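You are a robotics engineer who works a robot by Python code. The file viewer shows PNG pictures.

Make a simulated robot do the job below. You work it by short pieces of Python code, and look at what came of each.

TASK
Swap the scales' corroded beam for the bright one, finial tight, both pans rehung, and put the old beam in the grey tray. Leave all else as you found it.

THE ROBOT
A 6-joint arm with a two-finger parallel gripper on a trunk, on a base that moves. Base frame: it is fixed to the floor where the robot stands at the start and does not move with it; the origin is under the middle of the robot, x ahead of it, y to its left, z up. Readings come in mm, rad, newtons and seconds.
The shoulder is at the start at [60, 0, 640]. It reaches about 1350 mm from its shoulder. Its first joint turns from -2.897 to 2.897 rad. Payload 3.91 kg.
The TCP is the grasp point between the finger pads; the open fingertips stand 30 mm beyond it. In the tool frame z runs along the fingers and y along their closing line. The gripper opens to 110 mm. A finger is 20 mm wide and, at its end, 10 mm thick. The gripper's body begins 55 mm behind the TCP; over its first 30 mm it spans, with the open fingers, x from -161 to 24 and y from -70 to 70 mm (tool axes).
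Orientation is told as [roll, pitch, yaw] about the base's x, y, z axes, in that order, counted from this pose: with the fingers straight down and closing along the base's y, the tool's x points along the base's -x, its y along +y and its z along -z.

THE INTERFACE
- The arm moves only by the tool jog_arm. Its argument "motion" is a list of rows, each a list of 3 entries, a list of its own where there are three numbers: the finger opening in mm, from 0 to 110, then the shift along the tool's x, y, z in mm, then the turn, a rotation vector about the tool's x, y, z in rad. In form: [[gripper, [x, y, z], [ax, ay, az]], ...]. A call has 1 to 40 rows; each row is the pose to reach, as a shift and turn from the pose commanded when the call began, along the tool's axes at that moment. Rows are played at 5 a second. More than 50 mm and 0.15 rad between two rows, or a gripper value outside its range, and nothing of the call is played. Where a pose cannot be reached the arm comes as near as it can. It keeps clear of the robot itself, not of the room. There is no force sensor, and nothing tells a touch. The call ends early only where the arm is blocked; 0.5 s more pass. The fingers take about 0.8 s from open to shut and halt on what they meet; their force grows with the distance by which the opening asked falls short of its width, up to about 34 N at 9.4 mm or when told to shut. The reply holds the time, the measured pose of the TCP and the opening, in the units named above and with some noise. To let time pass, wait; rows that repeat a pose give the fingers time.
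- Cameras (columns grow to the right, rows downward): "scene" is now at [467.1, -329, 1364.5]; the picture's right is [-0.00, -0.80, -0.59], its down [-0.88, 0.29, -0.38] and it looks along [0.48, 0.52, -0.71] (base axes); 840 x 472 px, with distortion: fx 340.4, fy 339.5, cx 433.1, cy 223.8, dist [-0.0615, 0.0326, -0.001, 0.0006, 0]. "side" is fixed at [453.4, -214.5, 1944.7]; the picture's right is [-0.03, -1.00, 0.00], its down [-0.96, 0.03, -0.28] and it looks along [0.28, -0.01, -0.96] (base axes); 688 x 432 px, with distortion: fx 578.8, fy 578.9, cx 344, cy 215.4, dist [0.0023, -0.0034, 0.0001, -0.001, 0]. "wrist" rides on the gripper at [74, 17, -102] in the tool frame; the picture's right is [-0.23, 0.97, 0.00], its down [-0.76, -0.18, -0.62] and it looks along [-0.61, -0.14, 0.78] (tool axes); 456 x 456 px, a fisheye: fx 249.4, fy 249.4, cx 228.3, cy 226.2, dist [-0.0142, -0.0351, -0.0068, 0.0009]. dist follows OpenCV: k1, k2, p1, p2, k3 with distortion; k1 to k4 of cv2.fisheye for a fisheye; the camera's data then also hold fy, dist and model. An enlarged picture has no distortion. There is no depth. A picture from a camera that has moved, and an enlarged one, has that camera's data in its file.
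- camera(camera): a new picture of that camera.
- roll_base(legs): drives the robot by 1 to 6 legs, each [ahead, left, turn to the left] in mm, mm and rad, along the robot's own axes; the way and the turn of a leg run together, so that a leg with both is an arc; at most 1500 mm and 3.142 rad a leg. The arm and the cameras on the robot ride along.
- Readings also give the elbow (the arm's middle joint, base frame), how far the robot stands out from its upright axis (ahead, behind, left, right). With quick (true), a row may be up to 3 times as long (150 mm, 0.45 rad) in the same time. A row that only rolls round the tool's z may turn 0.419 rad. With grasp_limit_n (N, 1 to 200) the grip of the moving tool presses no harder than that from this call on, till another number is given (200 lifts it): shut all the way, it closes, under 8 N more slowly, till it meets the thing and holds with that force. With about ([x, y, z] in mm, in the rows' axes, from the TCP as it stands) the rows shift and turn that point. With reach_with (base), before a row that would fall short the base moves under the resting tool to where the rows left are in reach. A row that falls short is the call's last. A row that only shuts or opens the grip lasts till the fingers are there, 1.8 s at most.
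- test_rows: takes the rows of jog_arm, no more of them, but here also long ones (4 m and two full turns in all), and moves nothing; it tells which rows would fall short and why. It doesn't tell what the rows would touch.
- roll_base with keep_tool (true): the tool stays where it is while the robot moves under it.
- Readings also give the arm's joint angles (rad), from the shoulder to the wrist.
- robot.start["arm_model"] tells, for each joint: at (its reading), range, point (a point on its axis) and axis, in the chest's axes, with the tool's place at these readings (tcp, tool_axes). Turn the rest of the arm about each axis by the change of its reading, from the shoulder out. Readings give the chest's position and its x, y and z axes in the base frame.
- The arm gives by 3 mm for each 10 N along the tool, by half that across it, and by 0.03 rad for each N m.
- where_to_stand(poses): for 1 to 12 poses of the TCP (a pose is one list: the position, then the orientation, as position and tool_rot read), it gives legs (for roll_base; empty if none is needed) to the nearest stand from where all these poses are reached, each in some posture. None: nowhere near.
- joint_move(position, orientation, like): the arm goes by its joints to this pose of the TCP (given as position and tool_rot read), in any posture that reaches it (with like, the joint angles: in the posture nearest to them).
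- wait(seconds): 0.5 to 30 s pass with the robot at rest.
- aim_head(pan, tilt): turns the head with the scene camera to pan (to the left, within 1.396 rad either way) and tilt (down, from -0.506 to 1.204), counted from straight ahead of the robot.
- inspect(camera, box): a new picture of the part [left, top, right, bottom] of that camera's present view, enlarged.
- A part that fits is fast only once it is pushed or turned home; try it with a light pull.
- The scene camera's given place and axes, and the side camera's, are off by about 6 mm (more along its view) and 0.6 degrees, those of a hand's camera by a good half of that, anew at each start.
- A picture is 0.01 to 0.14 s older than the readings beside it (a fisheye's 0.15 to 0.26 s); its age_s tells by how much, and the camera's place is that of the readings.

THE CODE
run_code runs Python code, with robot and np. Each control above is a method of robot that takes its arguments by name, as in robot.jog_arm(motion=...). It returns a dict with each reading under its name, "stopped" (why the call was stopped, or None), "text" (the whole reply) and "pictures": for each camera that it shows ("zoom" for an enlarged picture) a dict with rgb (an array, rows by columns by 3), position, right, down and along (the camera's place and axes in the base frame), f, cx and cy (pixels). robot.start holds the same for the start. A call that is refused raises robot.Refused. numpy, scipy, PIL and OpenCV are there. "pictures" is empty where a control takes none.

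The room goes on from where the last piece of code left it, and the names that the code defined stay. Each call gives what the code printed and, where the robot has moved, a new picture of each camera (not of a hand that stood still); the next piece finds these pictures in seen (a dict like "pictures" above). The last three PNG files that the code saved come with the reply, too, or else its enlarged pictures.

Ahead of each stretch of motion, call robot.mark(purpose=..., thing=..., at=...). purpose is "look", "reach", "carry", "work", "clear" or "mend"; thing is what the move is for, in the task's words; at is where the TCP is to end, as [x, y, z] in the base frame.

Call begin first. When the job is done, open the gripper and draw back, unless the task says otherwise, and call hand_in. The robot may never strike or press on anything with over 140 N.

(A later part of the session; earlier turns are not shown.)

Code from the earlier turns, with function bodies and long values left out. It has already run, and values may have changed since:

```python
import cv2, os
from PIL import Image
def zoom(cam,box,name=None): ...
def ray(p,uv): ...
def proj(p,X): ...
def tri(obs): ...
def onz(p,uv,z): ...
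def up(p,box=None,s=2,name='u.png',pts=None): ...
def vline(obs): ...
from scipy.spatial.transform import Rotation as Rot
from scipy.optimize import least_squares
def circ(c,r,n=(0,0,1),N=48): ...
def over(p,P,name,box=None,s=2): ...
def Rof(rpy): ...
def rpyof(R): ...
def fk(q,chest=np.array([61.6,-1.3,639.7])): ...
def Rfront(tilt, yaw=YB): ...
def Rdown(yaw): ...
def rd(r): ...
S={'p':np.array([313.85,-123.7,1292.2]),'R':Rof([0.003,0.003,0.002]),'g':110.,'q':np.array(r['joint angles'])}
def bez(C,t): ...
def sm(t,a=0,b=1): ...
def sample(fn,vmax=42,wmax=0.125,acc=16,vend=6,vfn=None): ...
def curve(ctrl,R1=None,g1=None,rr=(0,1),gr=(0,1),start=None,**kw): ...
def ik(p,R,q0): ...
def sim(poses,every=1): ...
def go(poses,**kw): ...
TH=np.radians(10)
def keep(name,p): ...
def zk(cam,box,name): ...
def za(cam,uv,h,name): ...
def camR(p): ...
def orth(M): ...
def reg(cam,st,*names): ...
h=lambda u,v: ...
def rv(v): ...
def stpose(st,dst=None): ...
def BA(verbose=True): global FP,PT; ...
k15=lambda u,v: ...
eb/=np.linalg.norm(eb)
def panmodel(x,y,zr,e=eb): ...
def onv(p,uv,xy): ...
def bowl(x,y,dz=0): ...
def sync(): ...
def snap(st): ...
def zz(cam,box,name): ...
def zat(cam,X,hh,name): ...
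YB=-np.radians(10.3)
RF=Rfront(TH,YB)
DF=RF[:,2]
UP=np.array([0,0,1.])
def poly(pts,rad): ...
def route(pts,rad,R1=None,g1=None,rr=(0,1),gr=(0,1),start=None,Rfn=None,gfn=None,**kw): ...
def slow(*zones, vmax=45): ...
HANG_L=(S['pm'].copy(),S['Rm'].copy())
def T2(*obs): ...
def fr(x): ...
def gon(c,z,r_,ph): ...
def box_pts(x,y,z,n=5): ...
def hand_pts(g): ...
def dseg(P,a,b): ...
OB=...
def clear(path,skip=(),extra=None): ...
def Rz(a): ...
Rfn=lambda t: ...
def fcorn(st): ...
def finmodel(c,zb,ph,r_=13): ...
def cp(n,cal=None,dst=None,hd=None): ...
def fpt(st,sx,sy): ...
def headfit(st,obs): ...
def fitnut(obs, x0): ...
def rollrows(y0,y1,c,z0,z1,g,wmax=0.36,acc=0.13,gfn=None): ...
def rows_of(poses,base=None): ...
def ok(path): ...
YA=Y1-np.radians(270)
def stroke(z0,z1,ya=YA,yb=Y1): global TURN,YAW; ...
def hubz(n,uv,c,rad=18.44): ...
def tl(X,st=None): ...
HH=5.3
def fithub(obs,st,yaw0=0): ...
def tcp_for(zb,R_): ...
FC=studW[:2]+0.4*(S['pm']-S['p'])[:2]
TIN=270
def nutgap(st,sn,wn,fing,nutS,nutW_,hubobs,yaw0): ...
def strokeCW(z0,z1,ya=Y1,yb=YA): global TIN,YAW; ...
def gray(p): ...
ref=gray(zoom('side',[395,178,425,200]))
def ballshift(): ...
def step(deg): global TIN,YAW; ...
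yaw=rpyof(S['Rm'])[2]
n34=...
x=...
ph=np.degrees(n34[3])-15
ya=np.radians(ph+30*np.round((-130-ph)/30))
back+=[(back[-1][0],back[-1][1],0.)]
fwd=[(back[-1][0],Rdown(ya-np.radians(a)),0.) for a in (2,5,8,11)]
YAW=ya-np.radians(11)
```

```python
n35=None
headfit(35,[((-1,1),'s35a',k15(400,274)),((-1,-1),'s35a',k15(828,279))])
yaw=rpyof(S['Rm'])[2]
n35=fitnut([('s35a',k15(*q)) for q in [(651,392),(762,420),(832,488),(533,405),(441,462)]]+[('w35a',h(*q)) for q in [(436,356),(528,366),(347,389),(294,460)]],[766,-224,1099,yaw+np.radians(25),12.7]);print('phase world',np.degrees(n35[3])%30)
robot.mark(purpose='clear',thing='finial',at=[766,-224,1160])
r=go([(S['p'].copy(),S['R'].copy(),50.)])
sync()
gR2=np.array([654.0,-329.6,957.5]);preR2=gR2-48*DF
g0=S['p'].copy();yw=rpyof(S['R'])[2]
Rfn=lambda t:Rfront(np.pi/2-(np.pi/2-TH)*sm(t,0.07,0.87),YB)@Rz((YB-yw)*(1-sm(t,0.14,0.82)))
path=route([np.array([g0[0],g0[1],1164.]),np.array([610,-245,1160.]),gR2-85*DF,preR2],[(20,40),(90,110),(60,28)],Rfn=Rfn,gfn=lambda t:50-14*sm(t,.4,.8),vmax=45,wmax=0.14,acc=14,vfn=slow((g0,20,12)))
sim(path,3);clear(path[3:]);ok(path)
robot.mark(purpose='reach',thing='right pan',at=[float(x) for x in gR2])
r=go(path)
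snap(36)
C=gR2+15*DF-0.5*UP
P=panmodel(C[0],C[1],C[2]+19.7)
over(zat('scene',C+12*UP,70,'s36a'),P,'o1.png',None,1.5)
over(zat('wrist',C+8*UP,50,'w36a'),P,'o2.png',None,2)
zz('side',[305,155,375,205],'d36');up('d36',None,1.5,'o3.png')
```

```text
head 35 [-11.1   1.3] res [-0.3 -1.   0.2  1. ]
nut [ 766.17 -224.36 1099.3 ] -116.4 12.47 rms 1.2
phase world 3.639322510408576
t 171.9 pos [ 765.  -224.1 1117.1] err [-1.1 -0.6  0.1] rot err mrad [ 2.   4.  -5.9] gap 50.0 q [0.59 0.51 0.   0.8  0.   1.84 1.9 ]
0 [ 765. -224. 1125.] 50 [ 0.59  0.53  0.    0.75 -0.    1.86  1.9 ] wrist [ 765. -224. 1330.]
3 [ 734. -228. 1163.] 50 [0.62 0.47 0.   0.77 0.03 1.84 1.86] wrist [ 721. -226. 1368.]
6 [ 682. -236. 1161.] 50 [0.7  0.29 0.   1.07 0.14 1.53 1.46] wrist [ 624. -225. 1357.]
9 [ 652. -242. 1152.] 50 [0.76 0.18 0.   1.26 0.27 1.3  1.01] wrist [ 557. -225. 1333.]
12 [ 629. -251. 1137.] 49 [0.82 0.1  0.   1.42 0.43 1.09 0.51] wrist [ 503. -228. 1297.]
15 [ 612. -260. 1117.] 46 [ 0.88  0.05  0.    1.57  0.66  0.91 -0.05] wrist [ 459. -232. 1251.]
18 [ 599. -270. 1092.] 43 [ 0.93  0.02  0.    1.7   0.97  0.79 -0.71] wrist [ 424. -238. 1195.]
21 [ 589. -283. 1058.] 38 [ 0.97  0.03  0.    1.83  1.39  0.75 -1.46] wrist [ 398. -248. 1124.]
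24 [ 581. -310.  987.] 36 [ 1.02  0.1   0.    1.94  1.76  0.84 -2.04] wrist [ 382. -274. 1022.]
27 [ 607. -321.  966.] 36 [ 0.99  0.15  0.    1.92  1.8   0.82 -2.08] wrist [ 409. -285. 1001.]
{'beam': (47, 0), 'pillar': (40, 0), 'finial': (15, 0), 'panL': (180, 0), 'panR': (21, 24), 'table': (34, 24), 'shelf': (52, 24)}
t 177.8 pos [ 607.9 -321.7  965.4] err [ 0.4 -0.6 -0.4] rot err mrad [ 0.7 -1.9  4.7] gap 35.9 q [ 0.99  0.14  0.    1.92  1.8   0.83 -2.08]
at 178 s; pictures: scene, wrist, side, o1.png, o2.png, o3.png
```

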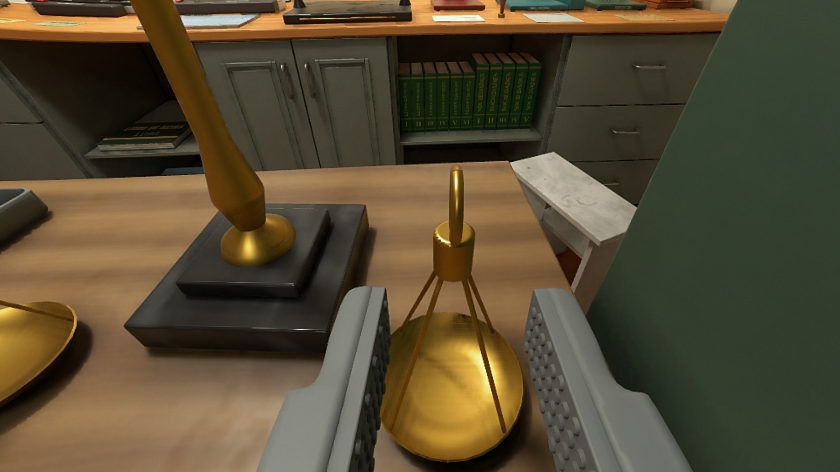

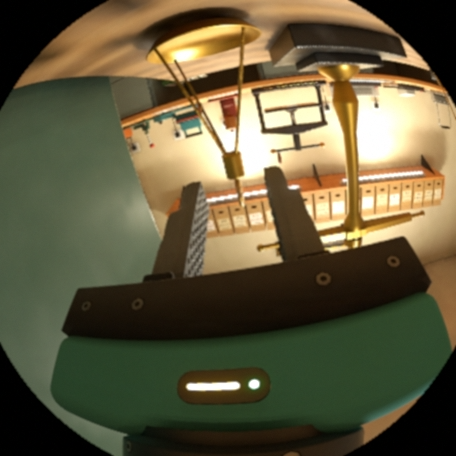

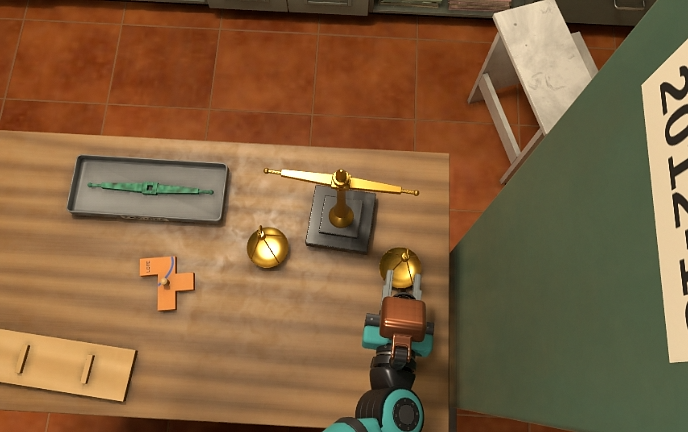

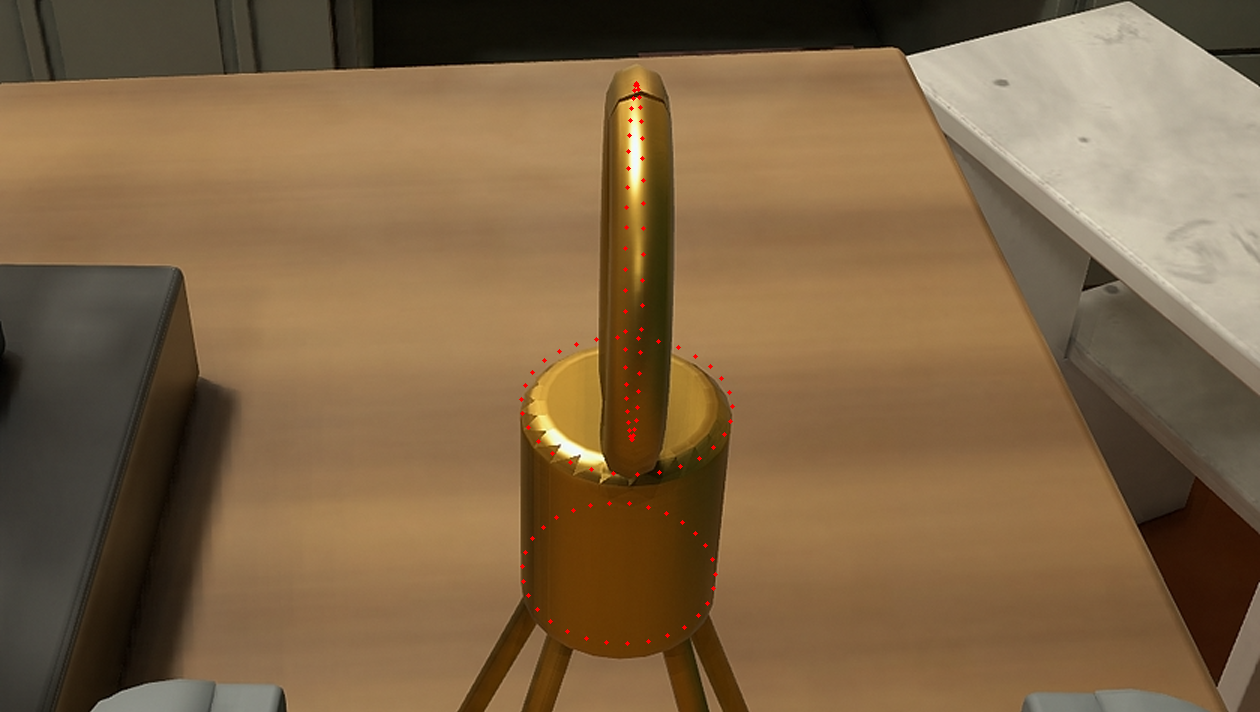

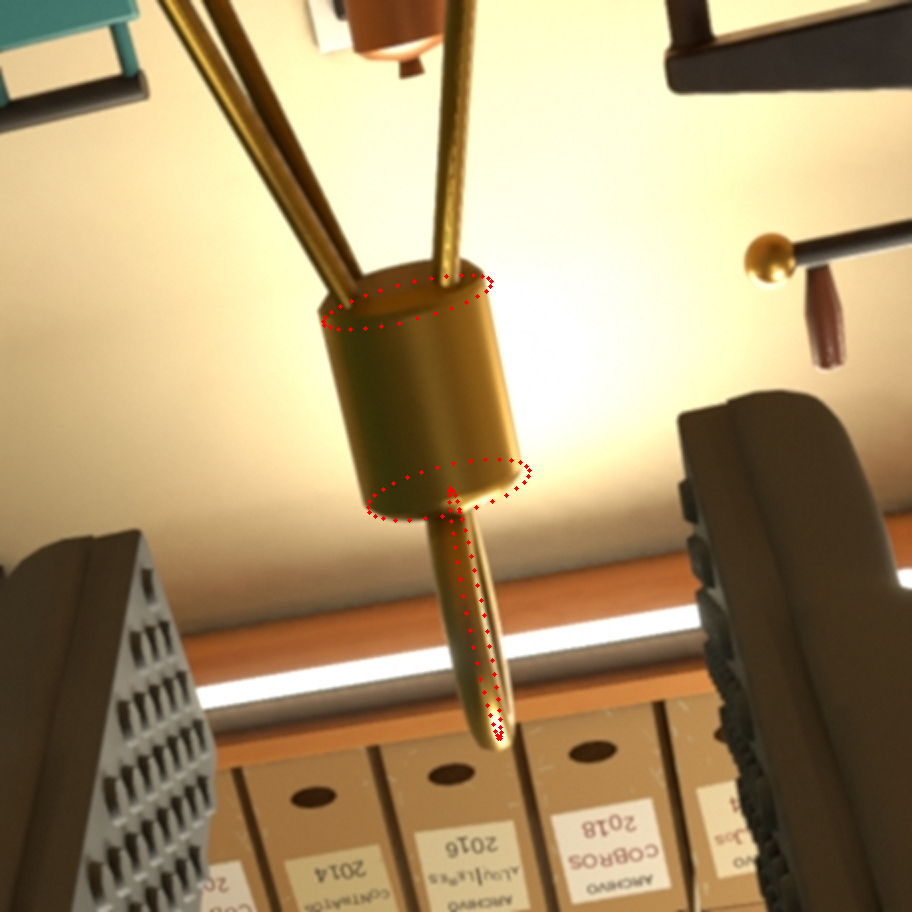

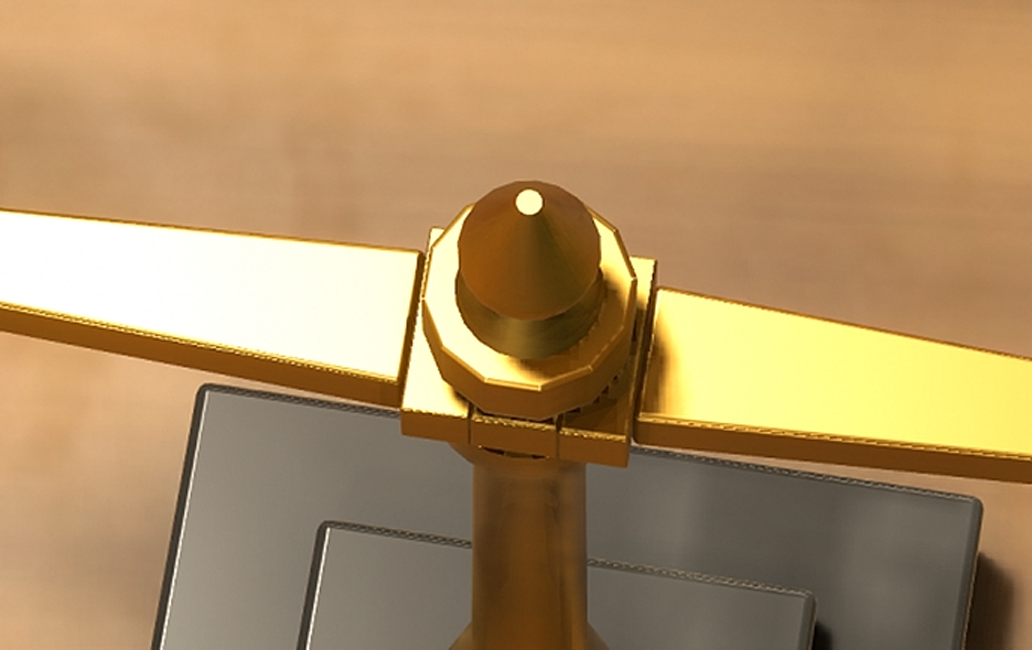

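```python
print('tip before',onv(cp('d_fin'),(327,116),PT['fin_tip'][:2]),'now',onv(cp('d36'),k15(529,202),PT['fin_tip'][:2]))
sync()
gR2=gR2-0.5*UP
path=curve([gR2-25*DF,gR2],RF,30,vmax=18,acc=10)+[(gR2,RF,0.)]
r=go(path,grasp_limit_n=16)
hangR=np.array([732.4,-325.0,1057.0])
preH=hangR+5.7*UP-31*eb
g0=S['p'].copy()
path=route([np.array([g0[0],g0[1],1030.]),preH-30*DF*[1,1,0],preH],[(40,35),(25,22)],vmax=30,acc=10,vfn=slow((g0,10,7),(preH,18,10)))
sim(path,3);clear(path);ok(path)
robot.mark(purpose='carry',thing='right pan',at=[float(x) for x in hangR])
r=go(path)
snap(37)
zz('scene',[320,210,600,420],'s37a');up('s37a',None,1.5,'o1.png')
zz('wrist',[185,160,305,280],'w37a');up('w37a',None,2,'o2.png')
zz('side',[385,165,450,215],'d37');up('d37',None,1.5,'o3.png')
```

```text
tip before (array([ 766.486, -223.695, 1127.853]), np.float64(0.04347272120633347)) now (array([ 766.482, -223.827, 1127.793]), np.float64(0.08805832164695333))
t 180.6 pos [ 653.4 -330.3  957. ] err [-0.6 -0.7  0. ] rot err mrad [-2.2  5.7  4.1] gap 13.6 q [ 0.94  0.2   0.    1.86  1.83  0.78 -2.1 ]
0 [ 654. -330.  962.] 0 [ 0.94  0.2   0.    1.85  1.83  0.78 -2.09] wrist [ 455. -294.  998.]
3 [ 655. -330. 1005.] 0 [ 0.94  0.18  0.    1.8   1.75  0.76 -1.98] wrist [ 456. -294. 1041.]
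6 [ 693. -347. 1057.] 0 [ 0.91  0.22  0.    1.66  1.65  0.72 -1.83] wrist [ 494. -311. 1092.]
9 [ 723. -355. 1063.] 0 [ 0.88  0.26  0.    1.59  1.63  0.69 -1.79] wrist [ 525. -319. 1098.]
10 [ 727. -356. 1063.] 0 [ 0.88  0.26  0.    1.58  1.63  0.69 -1.79] wrist [ 528. -319. 1098.]
{'beam': (0, 10), 'pillar': (80, 10), 'finial': (83, 10), 'panL': (179, 0), 'panR': (-8, 0), 'table': (31, 0), 'shelf': (29, 10)}
t 183.3 pos [ 726.2 -355.3 1063.5] err [-0.7  0.2  0.8] rot err mrad [-1.5 -1.5 -6.1] gap 13.6 q [ 0.88  0.25  0.    1.59  1.63  0.68 -1.79]
at 183 s; pictures: scene, wrist, side, o1.png, o2.png, o3.png
```

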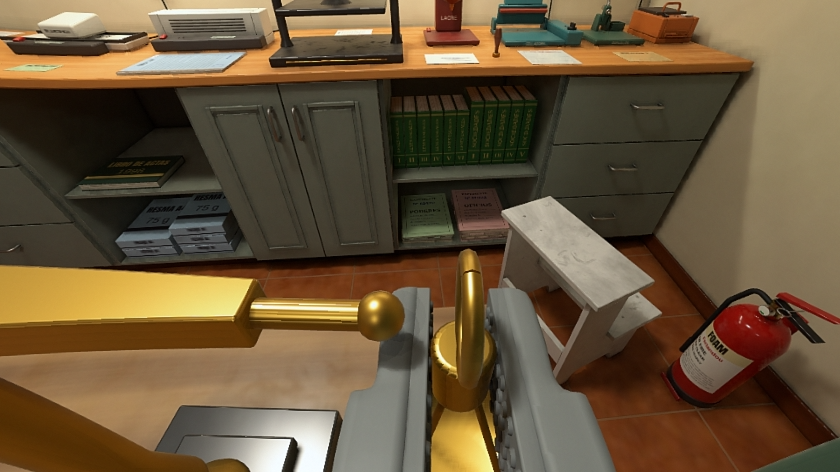

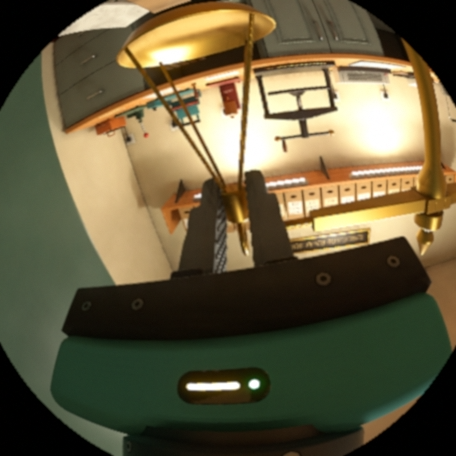

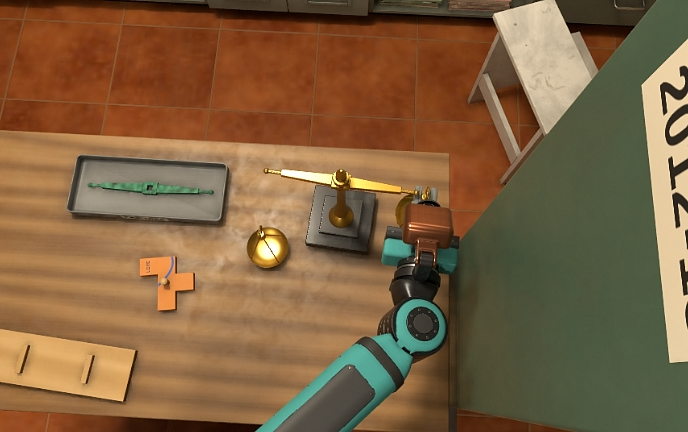

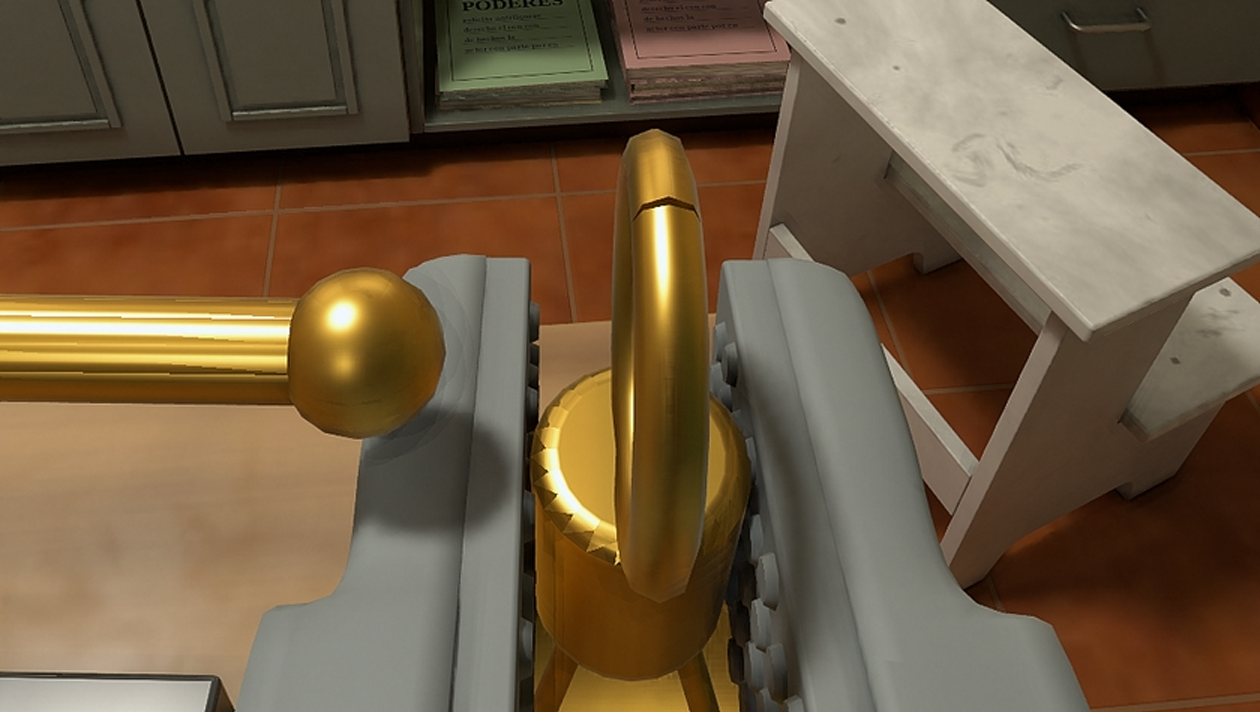

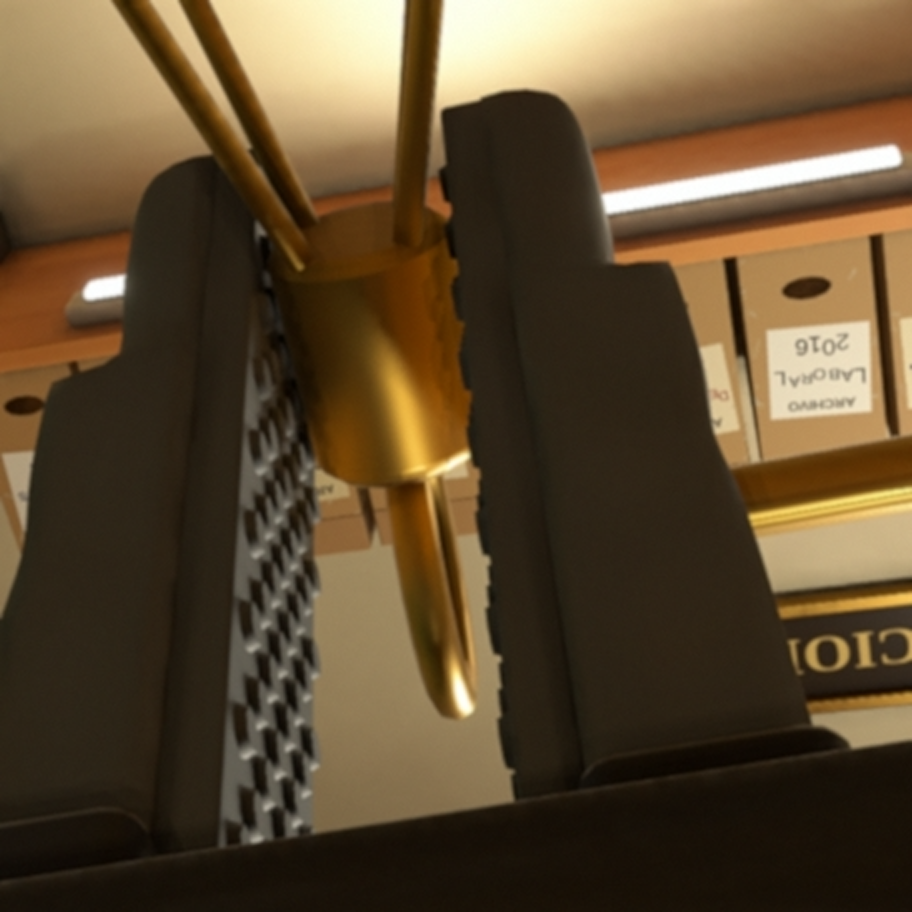

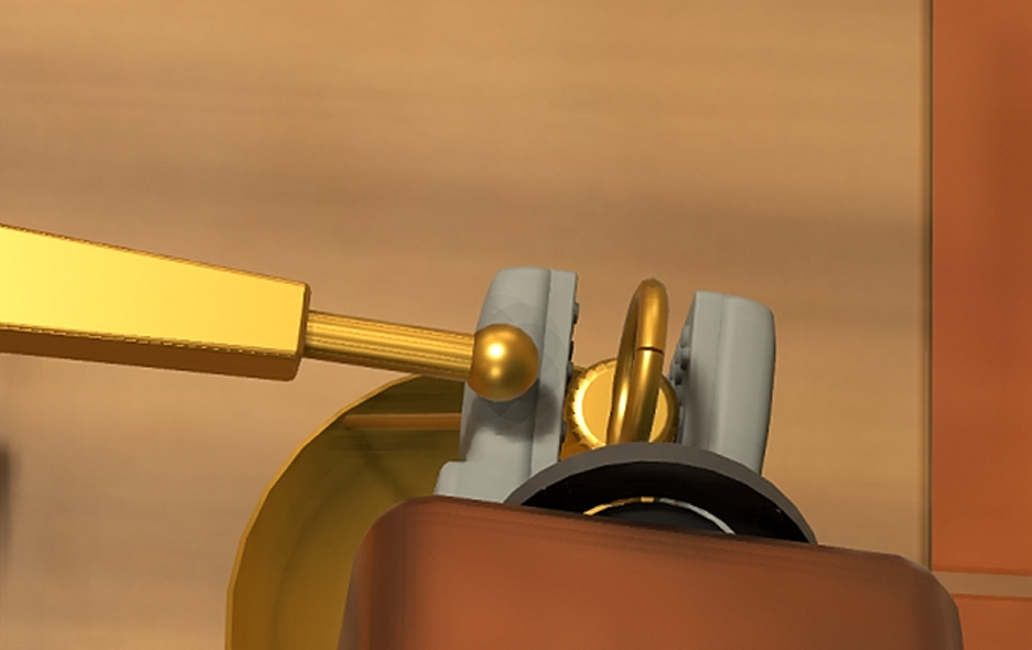

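```python
seam,e1=T2(('s37a',k15(665,200)),('d37',k15(650,349)));ball,e2=T2(('s37a',k15(363,353)),('d37',k15(504,362)))
nb=np.array([eb[1],-eb[0],0])
d=(seam-12.8*UP)-ball;print(seam,e1,ball,e2,'ring centre - ball: along',d@eb,'across',d@nb,'up',d[2])
# the same from the wrist camera: pin centre line against ring
c=tl(seam-12.8*UP);print('ring centre in tool',c)
P=circ(seam-12.8*UP,11,eb)+[ball+eb*t for t in range(0,40,3)]
over(cp('w37a'),P,'o1.png',None,2);over(cp('s37a'),P,'o2.png',None,1.2)
```

```text
[ 741.408 -358.412 1091.378] [0.2, 0.2] [ 743.942 -342.122 1079.267] [0.7, 0.7] ring centre - ball: along -16.480537531967784 across 0.4088877928958956 up -0.6891648378809805
ring centre in tool [-17.522  -0.266  12.698]
at 183 s; pictures: o1.png, o2.png
```

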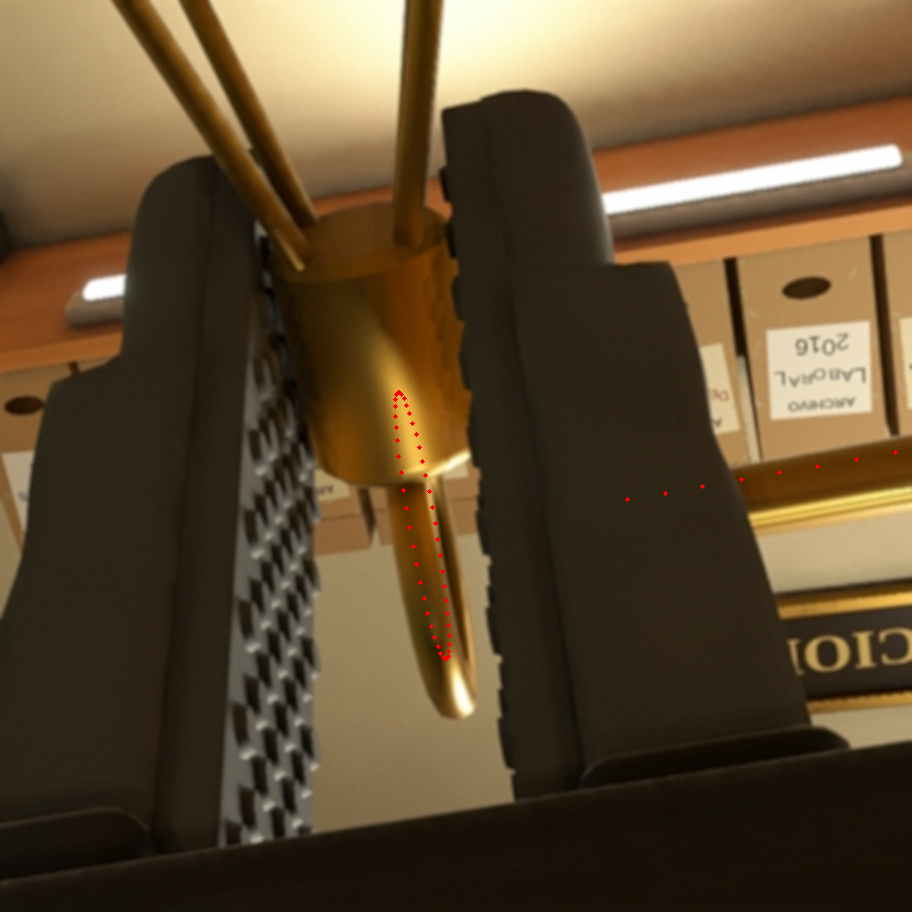

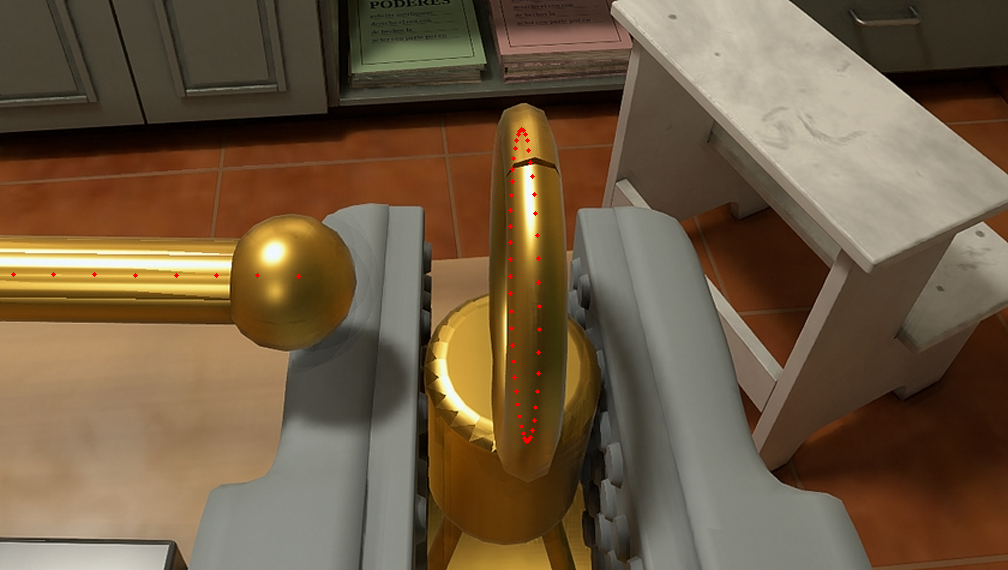

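```python
g0=S['p'].copy()
a=g0+30.5*eb-0.8*UP-0.3*nb;endH=a-5.0*UP
path=route([a,endH],[(3,3)],vmax=9,acc=5,vfn=slow((endH,7,3)))
r=go(path)
snap(38)
zz('scene',[320,210,600,420],'s38a');up('s38a',None,1.5,'o1.png')
zz('wrist',[185,160,305,280],'w38a');up('w38a',None,2,'o2.png')
```

```text
t 185.3 pos [ 731.1 -325.4 1056.4] err [-0.9  0.  -0.5] rot err mrad [-1.8 -1.4 -7.1] gap 13.6 q [ 0.85  0.22  0.    1.64  1.67  0.65 -1.83]
at 185 s; pictures: scene, wrist, side, o1.png, o2.png
```

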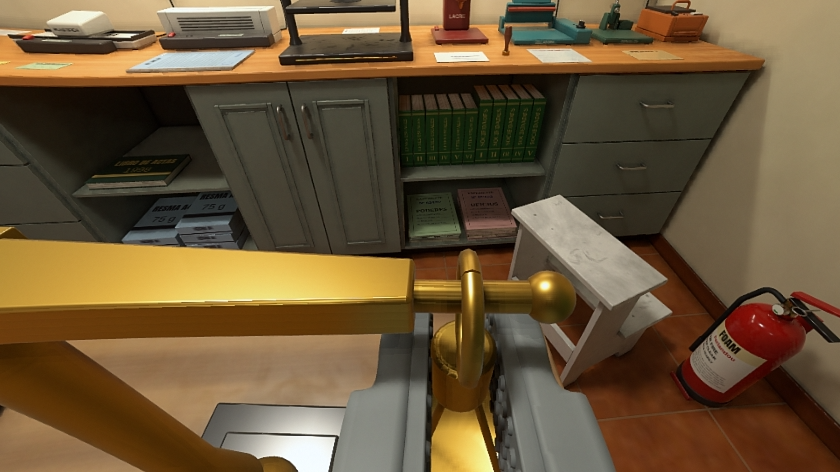

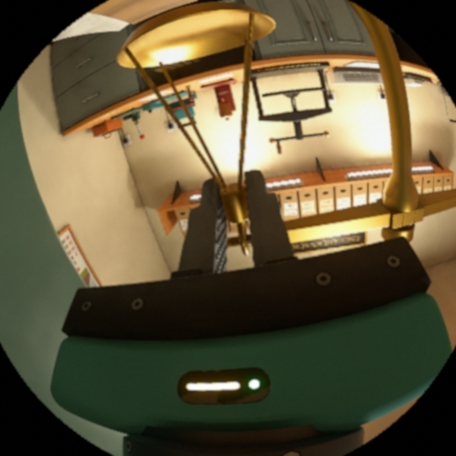

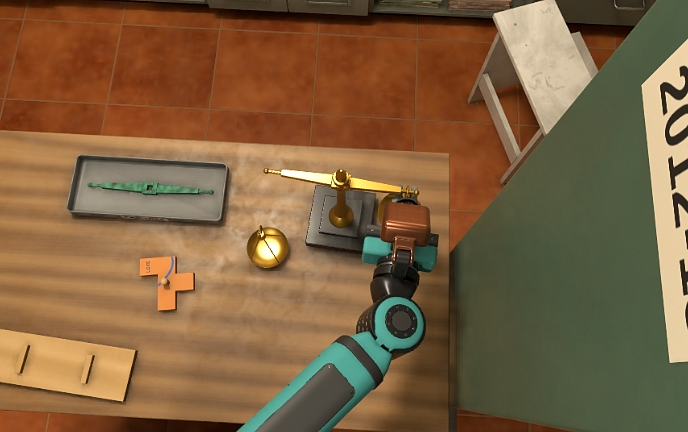

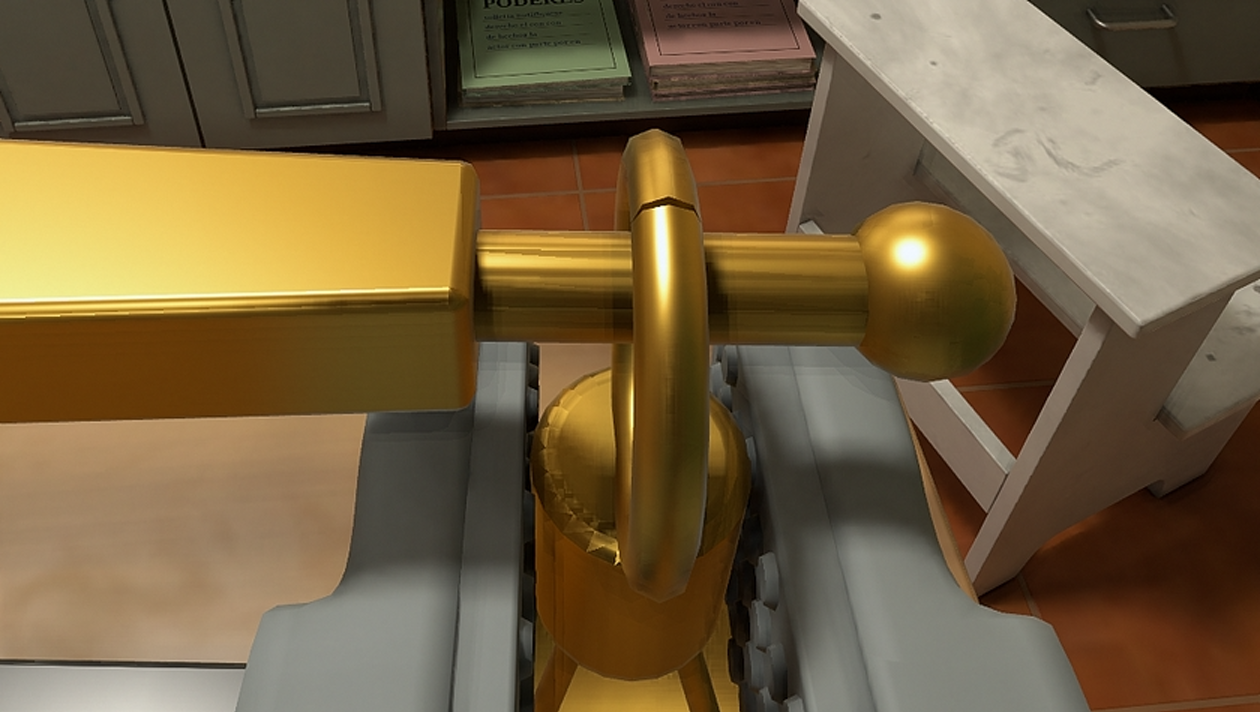

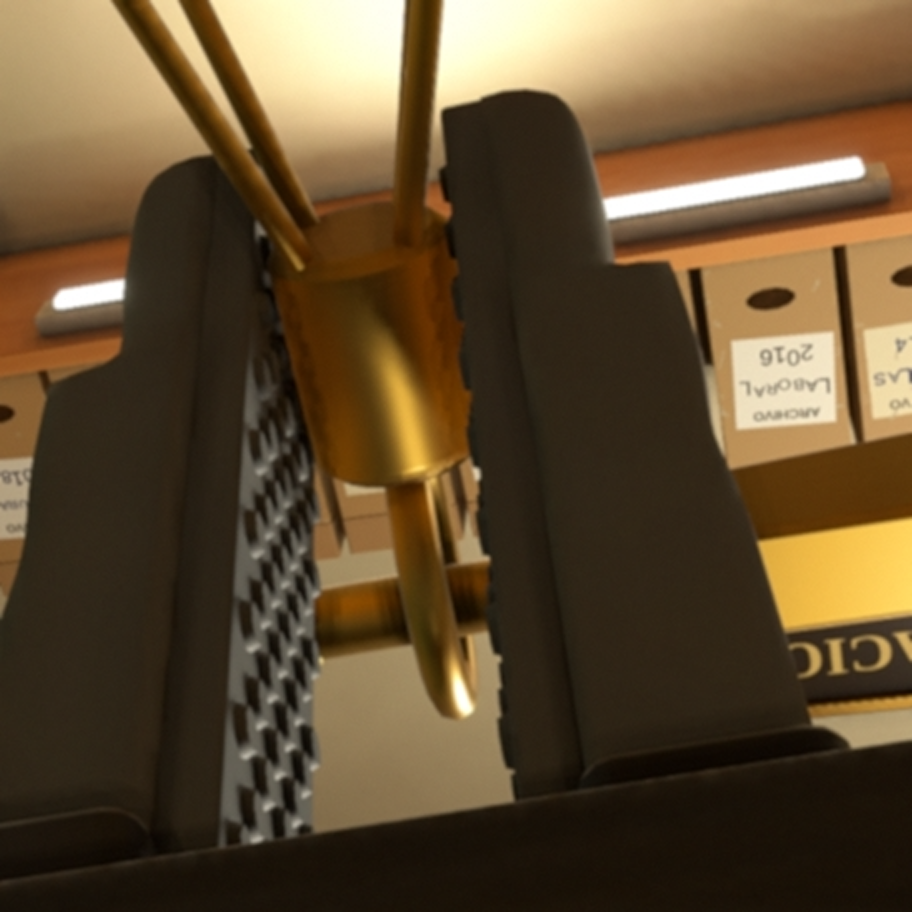

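```python
def plane_fit(obs,x0):
    # obs: picture, uv, signed radius (distance of the sight ray from the centre, in the plane across the beam)
    def f(x):
        out=[]
        for n,uv,rad in obs:
            o,d=ray(cp(n),uv);o2=np.array([o@nb,o[2]]);d2=np.array([d@nb,d[2]]);d2/=np.linalg.norm(d2)
            out.append(np.cross(d2,x-o2)-rad)
        return out
    s=least_squares(f,x0);return s.x,np.round(s.fun,2)
import warnings;warnings.filterwarnings('ignore')
def ringpin(sn,wn,top,bot,wtip,pinS,pinW):
    x0=np.array([PT['rball']@nb,1075.])
    rc,e=plane_fit([(sn,k15(*top),-12.8),(sn,k15(*bot),12.8),(wn,h(*wtip),-12.8)],x0)
    pc,e2=plane_fit([(sn,k15(*pinS),0),(wn,h(*pinW),0)],x0)
    print('ring-pin across, up',(rc-pc).round(2),e,'pin',pc.round(1));return rc-pc
ringpin('s4a','w4a',(637,78),(645,553),(522,828),(640,237),(500,741))
ringpin('s38a','w38a',(655,128),(660,602),(459,718),(665,288),(432,604))
```

```text
ring-pin across, up [ 0.37 -6.34] [ 0.17 -0.16 -0.06] pin [ 794.4 1079. ]
ring-pin across, up [-0.88 -4.63] [ 0.12 -0.12 -0.05] pin [ 791.8 1078.4]
at 185 s; pictures: none, as the robot has not moved
```

```python
g0=S['p'].copy();p1=g0-1.6*UP+1.1*nb
r=go([((g0+p1)/2,RF,0.),(p1,RF,0.)])
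robot.mark(purpose='clear',thing='right pan',at=[float(x) for x in p1-50*DF])
r=go([(p1,RF,36.)])
gL2=np.array([700.0,-79.2,957.2]);preL2=gL2-48*DF
path=route([p1-70*DF,gL2-85*DF+[0,0,6],preL2],[(30,90),(90,28)],vmax=42,acc=14,vfn=slow((p1,25,14)))
OB['panRh']=lambda P:np.minimum(dseg(P,[747,-328,950],[747,-328,1060])-8,dseg(P,[747,-328,945],[747,-328,950])-42)
sim(path,3);clear(path,skip=('panR',));ok(path)
robot.mark(purpose='reach',thing='left pan',at=[float(x) for x in gL2])
r=go(path)
snap(39)
C=gL2+15*DF-0.5*UP
P=panmodel(C[0],C[1],C[2]+19.7)
over(zat('scene',C+12*UP,70,'s39a'),P,'o1.png',None,1.5)
over(zat('wrist',C+8*UP,50,'w39a'),P,'o2.png',None,2)
zz('side',[375,175,435,240],'d39');up('d39',None,1.5,'o3.png')
```

```text
t 186.0 pos [ 734.4 -325.1 1055.9] err [1.3 0.5 0.6] rot err mrad [-1.5 -1.5 -6.1] gap 13.6 q [ 0.85  0.22  0.    1.64  1.67  0.65 -1.83]
t 186.5 pos [ 733.3 -324.9 1055.5] err [0.2 0.7 0.2] rot err mrad [-0.6  0.4  1.8] gap 36.0 q [ 0.85  0.22  0.    1.64  1.67  0.66 -1.83]
0 [ 725. -324. 1057.] 36 [ 0.85  0.22  0.    1.65  1.67  0.67 -1.83] wrist [ 526. -288. 1092.]
3 [ 671. -298. 1060.] 36 [ 0.89  0.13  0.    1.76  1.67  0.7  -1.85] wrist [ 472. -262. 1095.]
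6 [ 641. -186. 1022.] 36 [ 0.8  -0.02  0.    2.01  1.84  0.64 -2.03] wrist [ 442. -150. 1057.]
9 [628. -86. 983.] 36 [ 0.68 -0.13  0.    2.19  2.06  0.56 -2.23] wrist [ 430.  -50. 1018.]
12 [653. -71. 966.] 36 [ 0.62 -0.1   0.    2.19  2.18  0.54 -2.34] wrist [ 455.  -35. 1001.]
{'beam': (7, 1), 'pillar': (60, 0), 'finial': (60, 0), 'panL': (22, 12), 'table': (34, 12), 'shelf': (61, 0), 'panRh': (10, 0)}
t 189.5 pos [653.  -71.1 964.2] err [-0.5 -0.4 -1.3] rot err mrad [ 0.2  1.2 -0.2] gap 36.0 q [ 0.62 -0.1   0.    2.19  2.18  0.54 -2.34]
at 190 s; pictures: scene, wrist, side, o1.png, o2.png, o3.png
```

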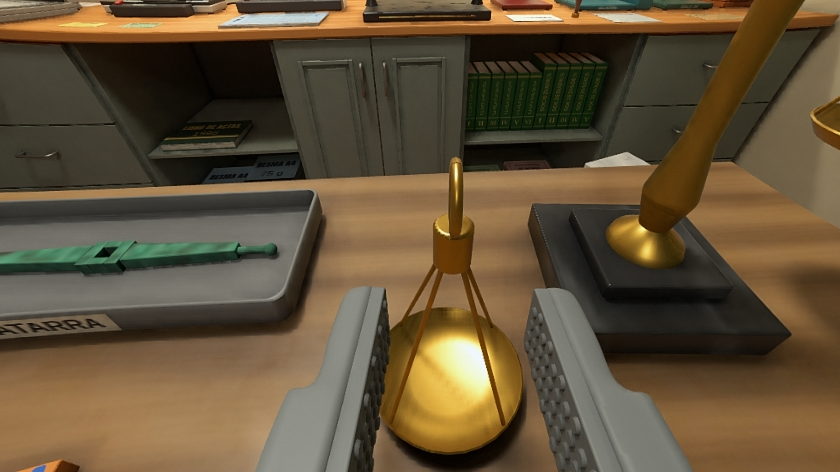

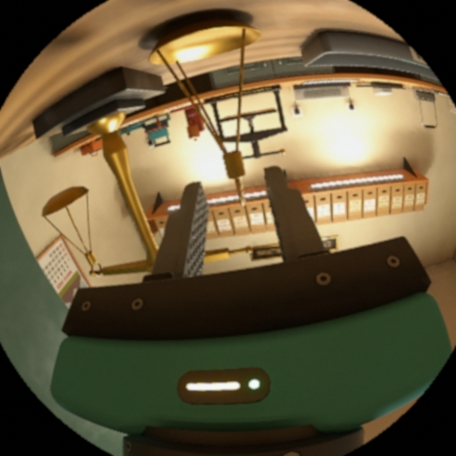

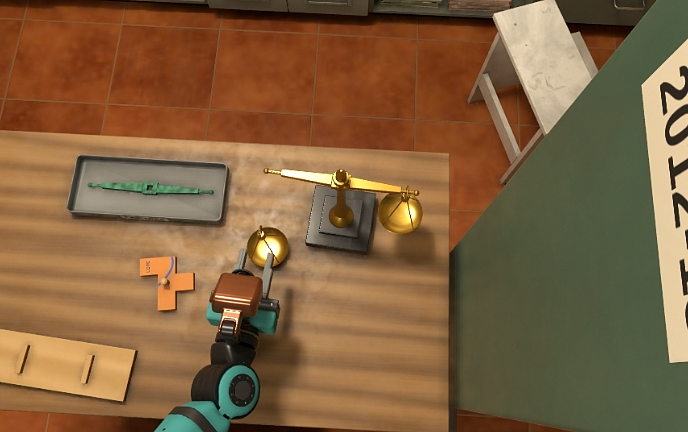

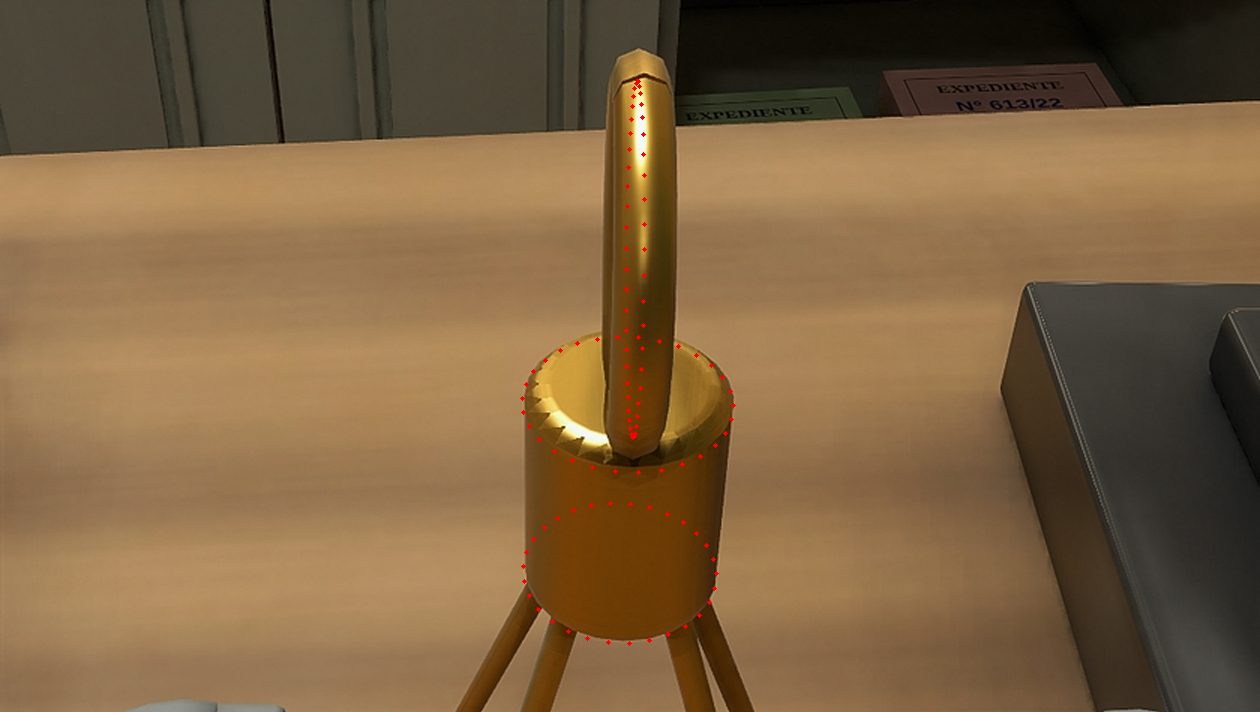

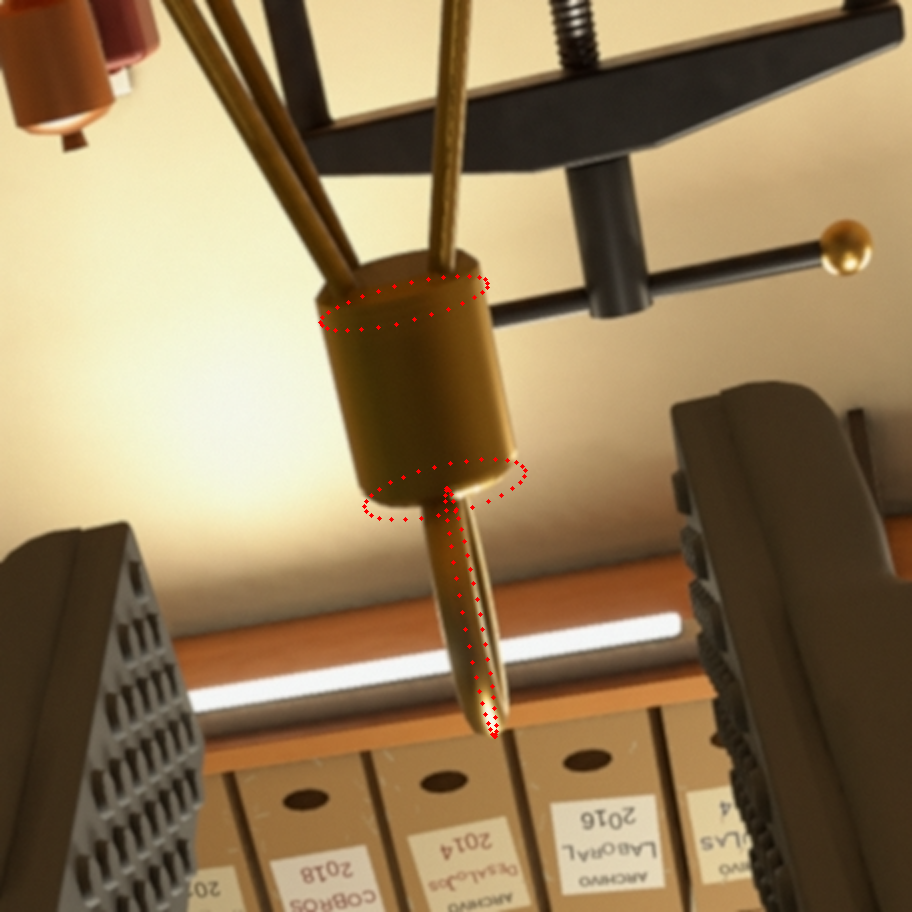

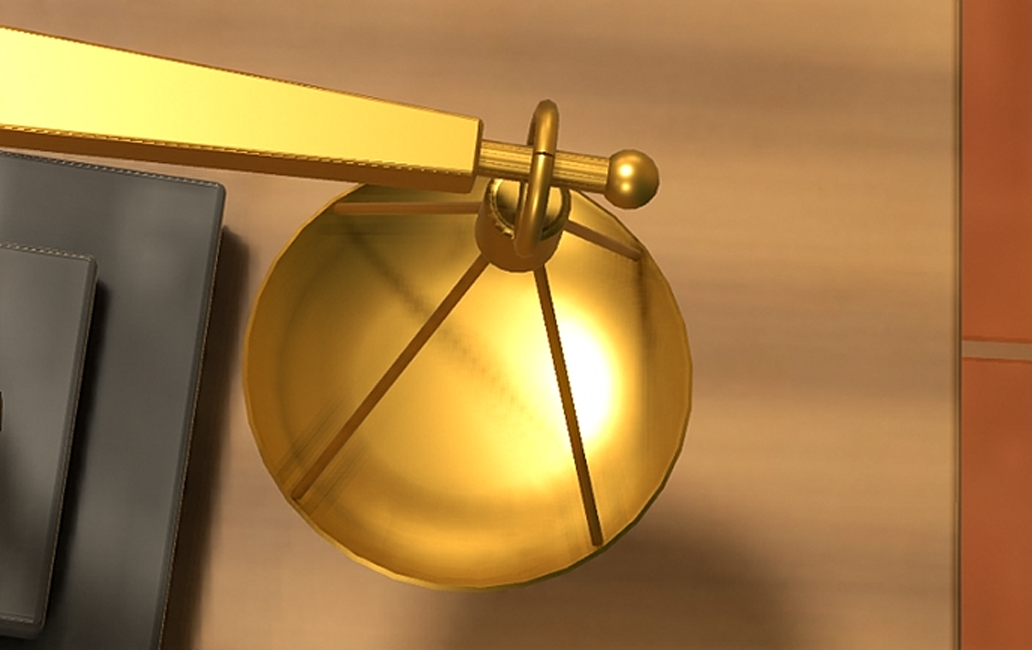

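```python
cb,e=T2(('s39a',k15(620,571)),('w39a',h(398,281)));C2=cb+8.9*UP;print(C2,C,e)
assert np.linalg.norm(C2-C)<5
sync()
gL2=C2-15*DF+0.5*UP
path=curve([gL2-25*DF,gL2],RF,30,vmax=18,acc=10)+[(gL2,RF,0.)]
r=go(path,grasp_limit_n=16)
hangL=HANG_L[0].copy()
preH=hangL+5.3*UP+32*eb
g0=S['p'].copy()
path=route([np.array([g0[0],g0[1],1030.]),preH-30*DF*[1,1,0],preH],[(40,30),(22,22)],vmax=30,acc=10,vfn=slow((g0,10,7),(preH,18,10)))
sim(path,3);clear(path,skip=('panR','panL'));ok(path)
robot.mark(purpose='carry',thing='left pan',at=[float(x) for x in hangL])
r=go(path)
snap(40)
zz('scene',[340,210,620,420],'s40a');up('s40a',None,1.5,'o1.png')
zz('wrist',[150,160,270,280],'w40a');up('w40a',None,2,'o2.png')
zz('side',[230,148,295,198],'d40');up('d40',None,1.5,'o3.png')
```

```text
[715.83  -82.238 953.702] [714.534 -81.841 954.095] [0.0, 0.0]
t 192.3 pos [701.3 -78.6 957.6] err [0.  1.  0.8] rot err mrad [-3.2  0.8 -0.9] gap 13.3 q [ 0.58 -0.02  0.    2.13  2.26  0.52 -2.4 ]
0 [701. -80. 962.] 0 [ 0.58 -0.02  0.    2.12  2.24  0.51 -2.38] wrist [503. -43. 998.]
3 [ 702.  -80. 1004.] 0 [ 0.58 -0.05  0.    2.07  2.12  0.47 -2.24] wrist [ 503.  -44. 1039.]
6 [ 743.  -81. 1057.] 0 [ 0.54 -0.02  0.    1.93  1.97  0.39 -2.06] wrist [ 544.  -45. 1093.]
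9 [ 773.  -85. 1063.] 0 [ 0.52  0.03  0.    1.87  1.96  0.37 -2.04] wrist [ 575.  -49. 1098.]
10 [ 777.  -86. 1063.] 0 [ 0.52  0.03  0.    1.87  1.96  0.36 -2.04] wrist [ 578.  -49. 1098.]
{'beam': (1, 9), 'pillar': (79, 10), 'finial': (82, 10), 'table': (30, 0), 'shelf': (303, 3), 'panRh': (170, 10)}
t 195.1 pos [ 778.7  -85.8 1064.4] err [ 1.8 -0.3  1.8] rot err mrad [-2.3 -0.3 -3. ] gap 13.3 q [ 0.52  0.02  0.    1.87  1.96  0.36 -2.05]
at 195 s; pictures: scene, wrist, side, o1.png, o2.png, o3.png
```

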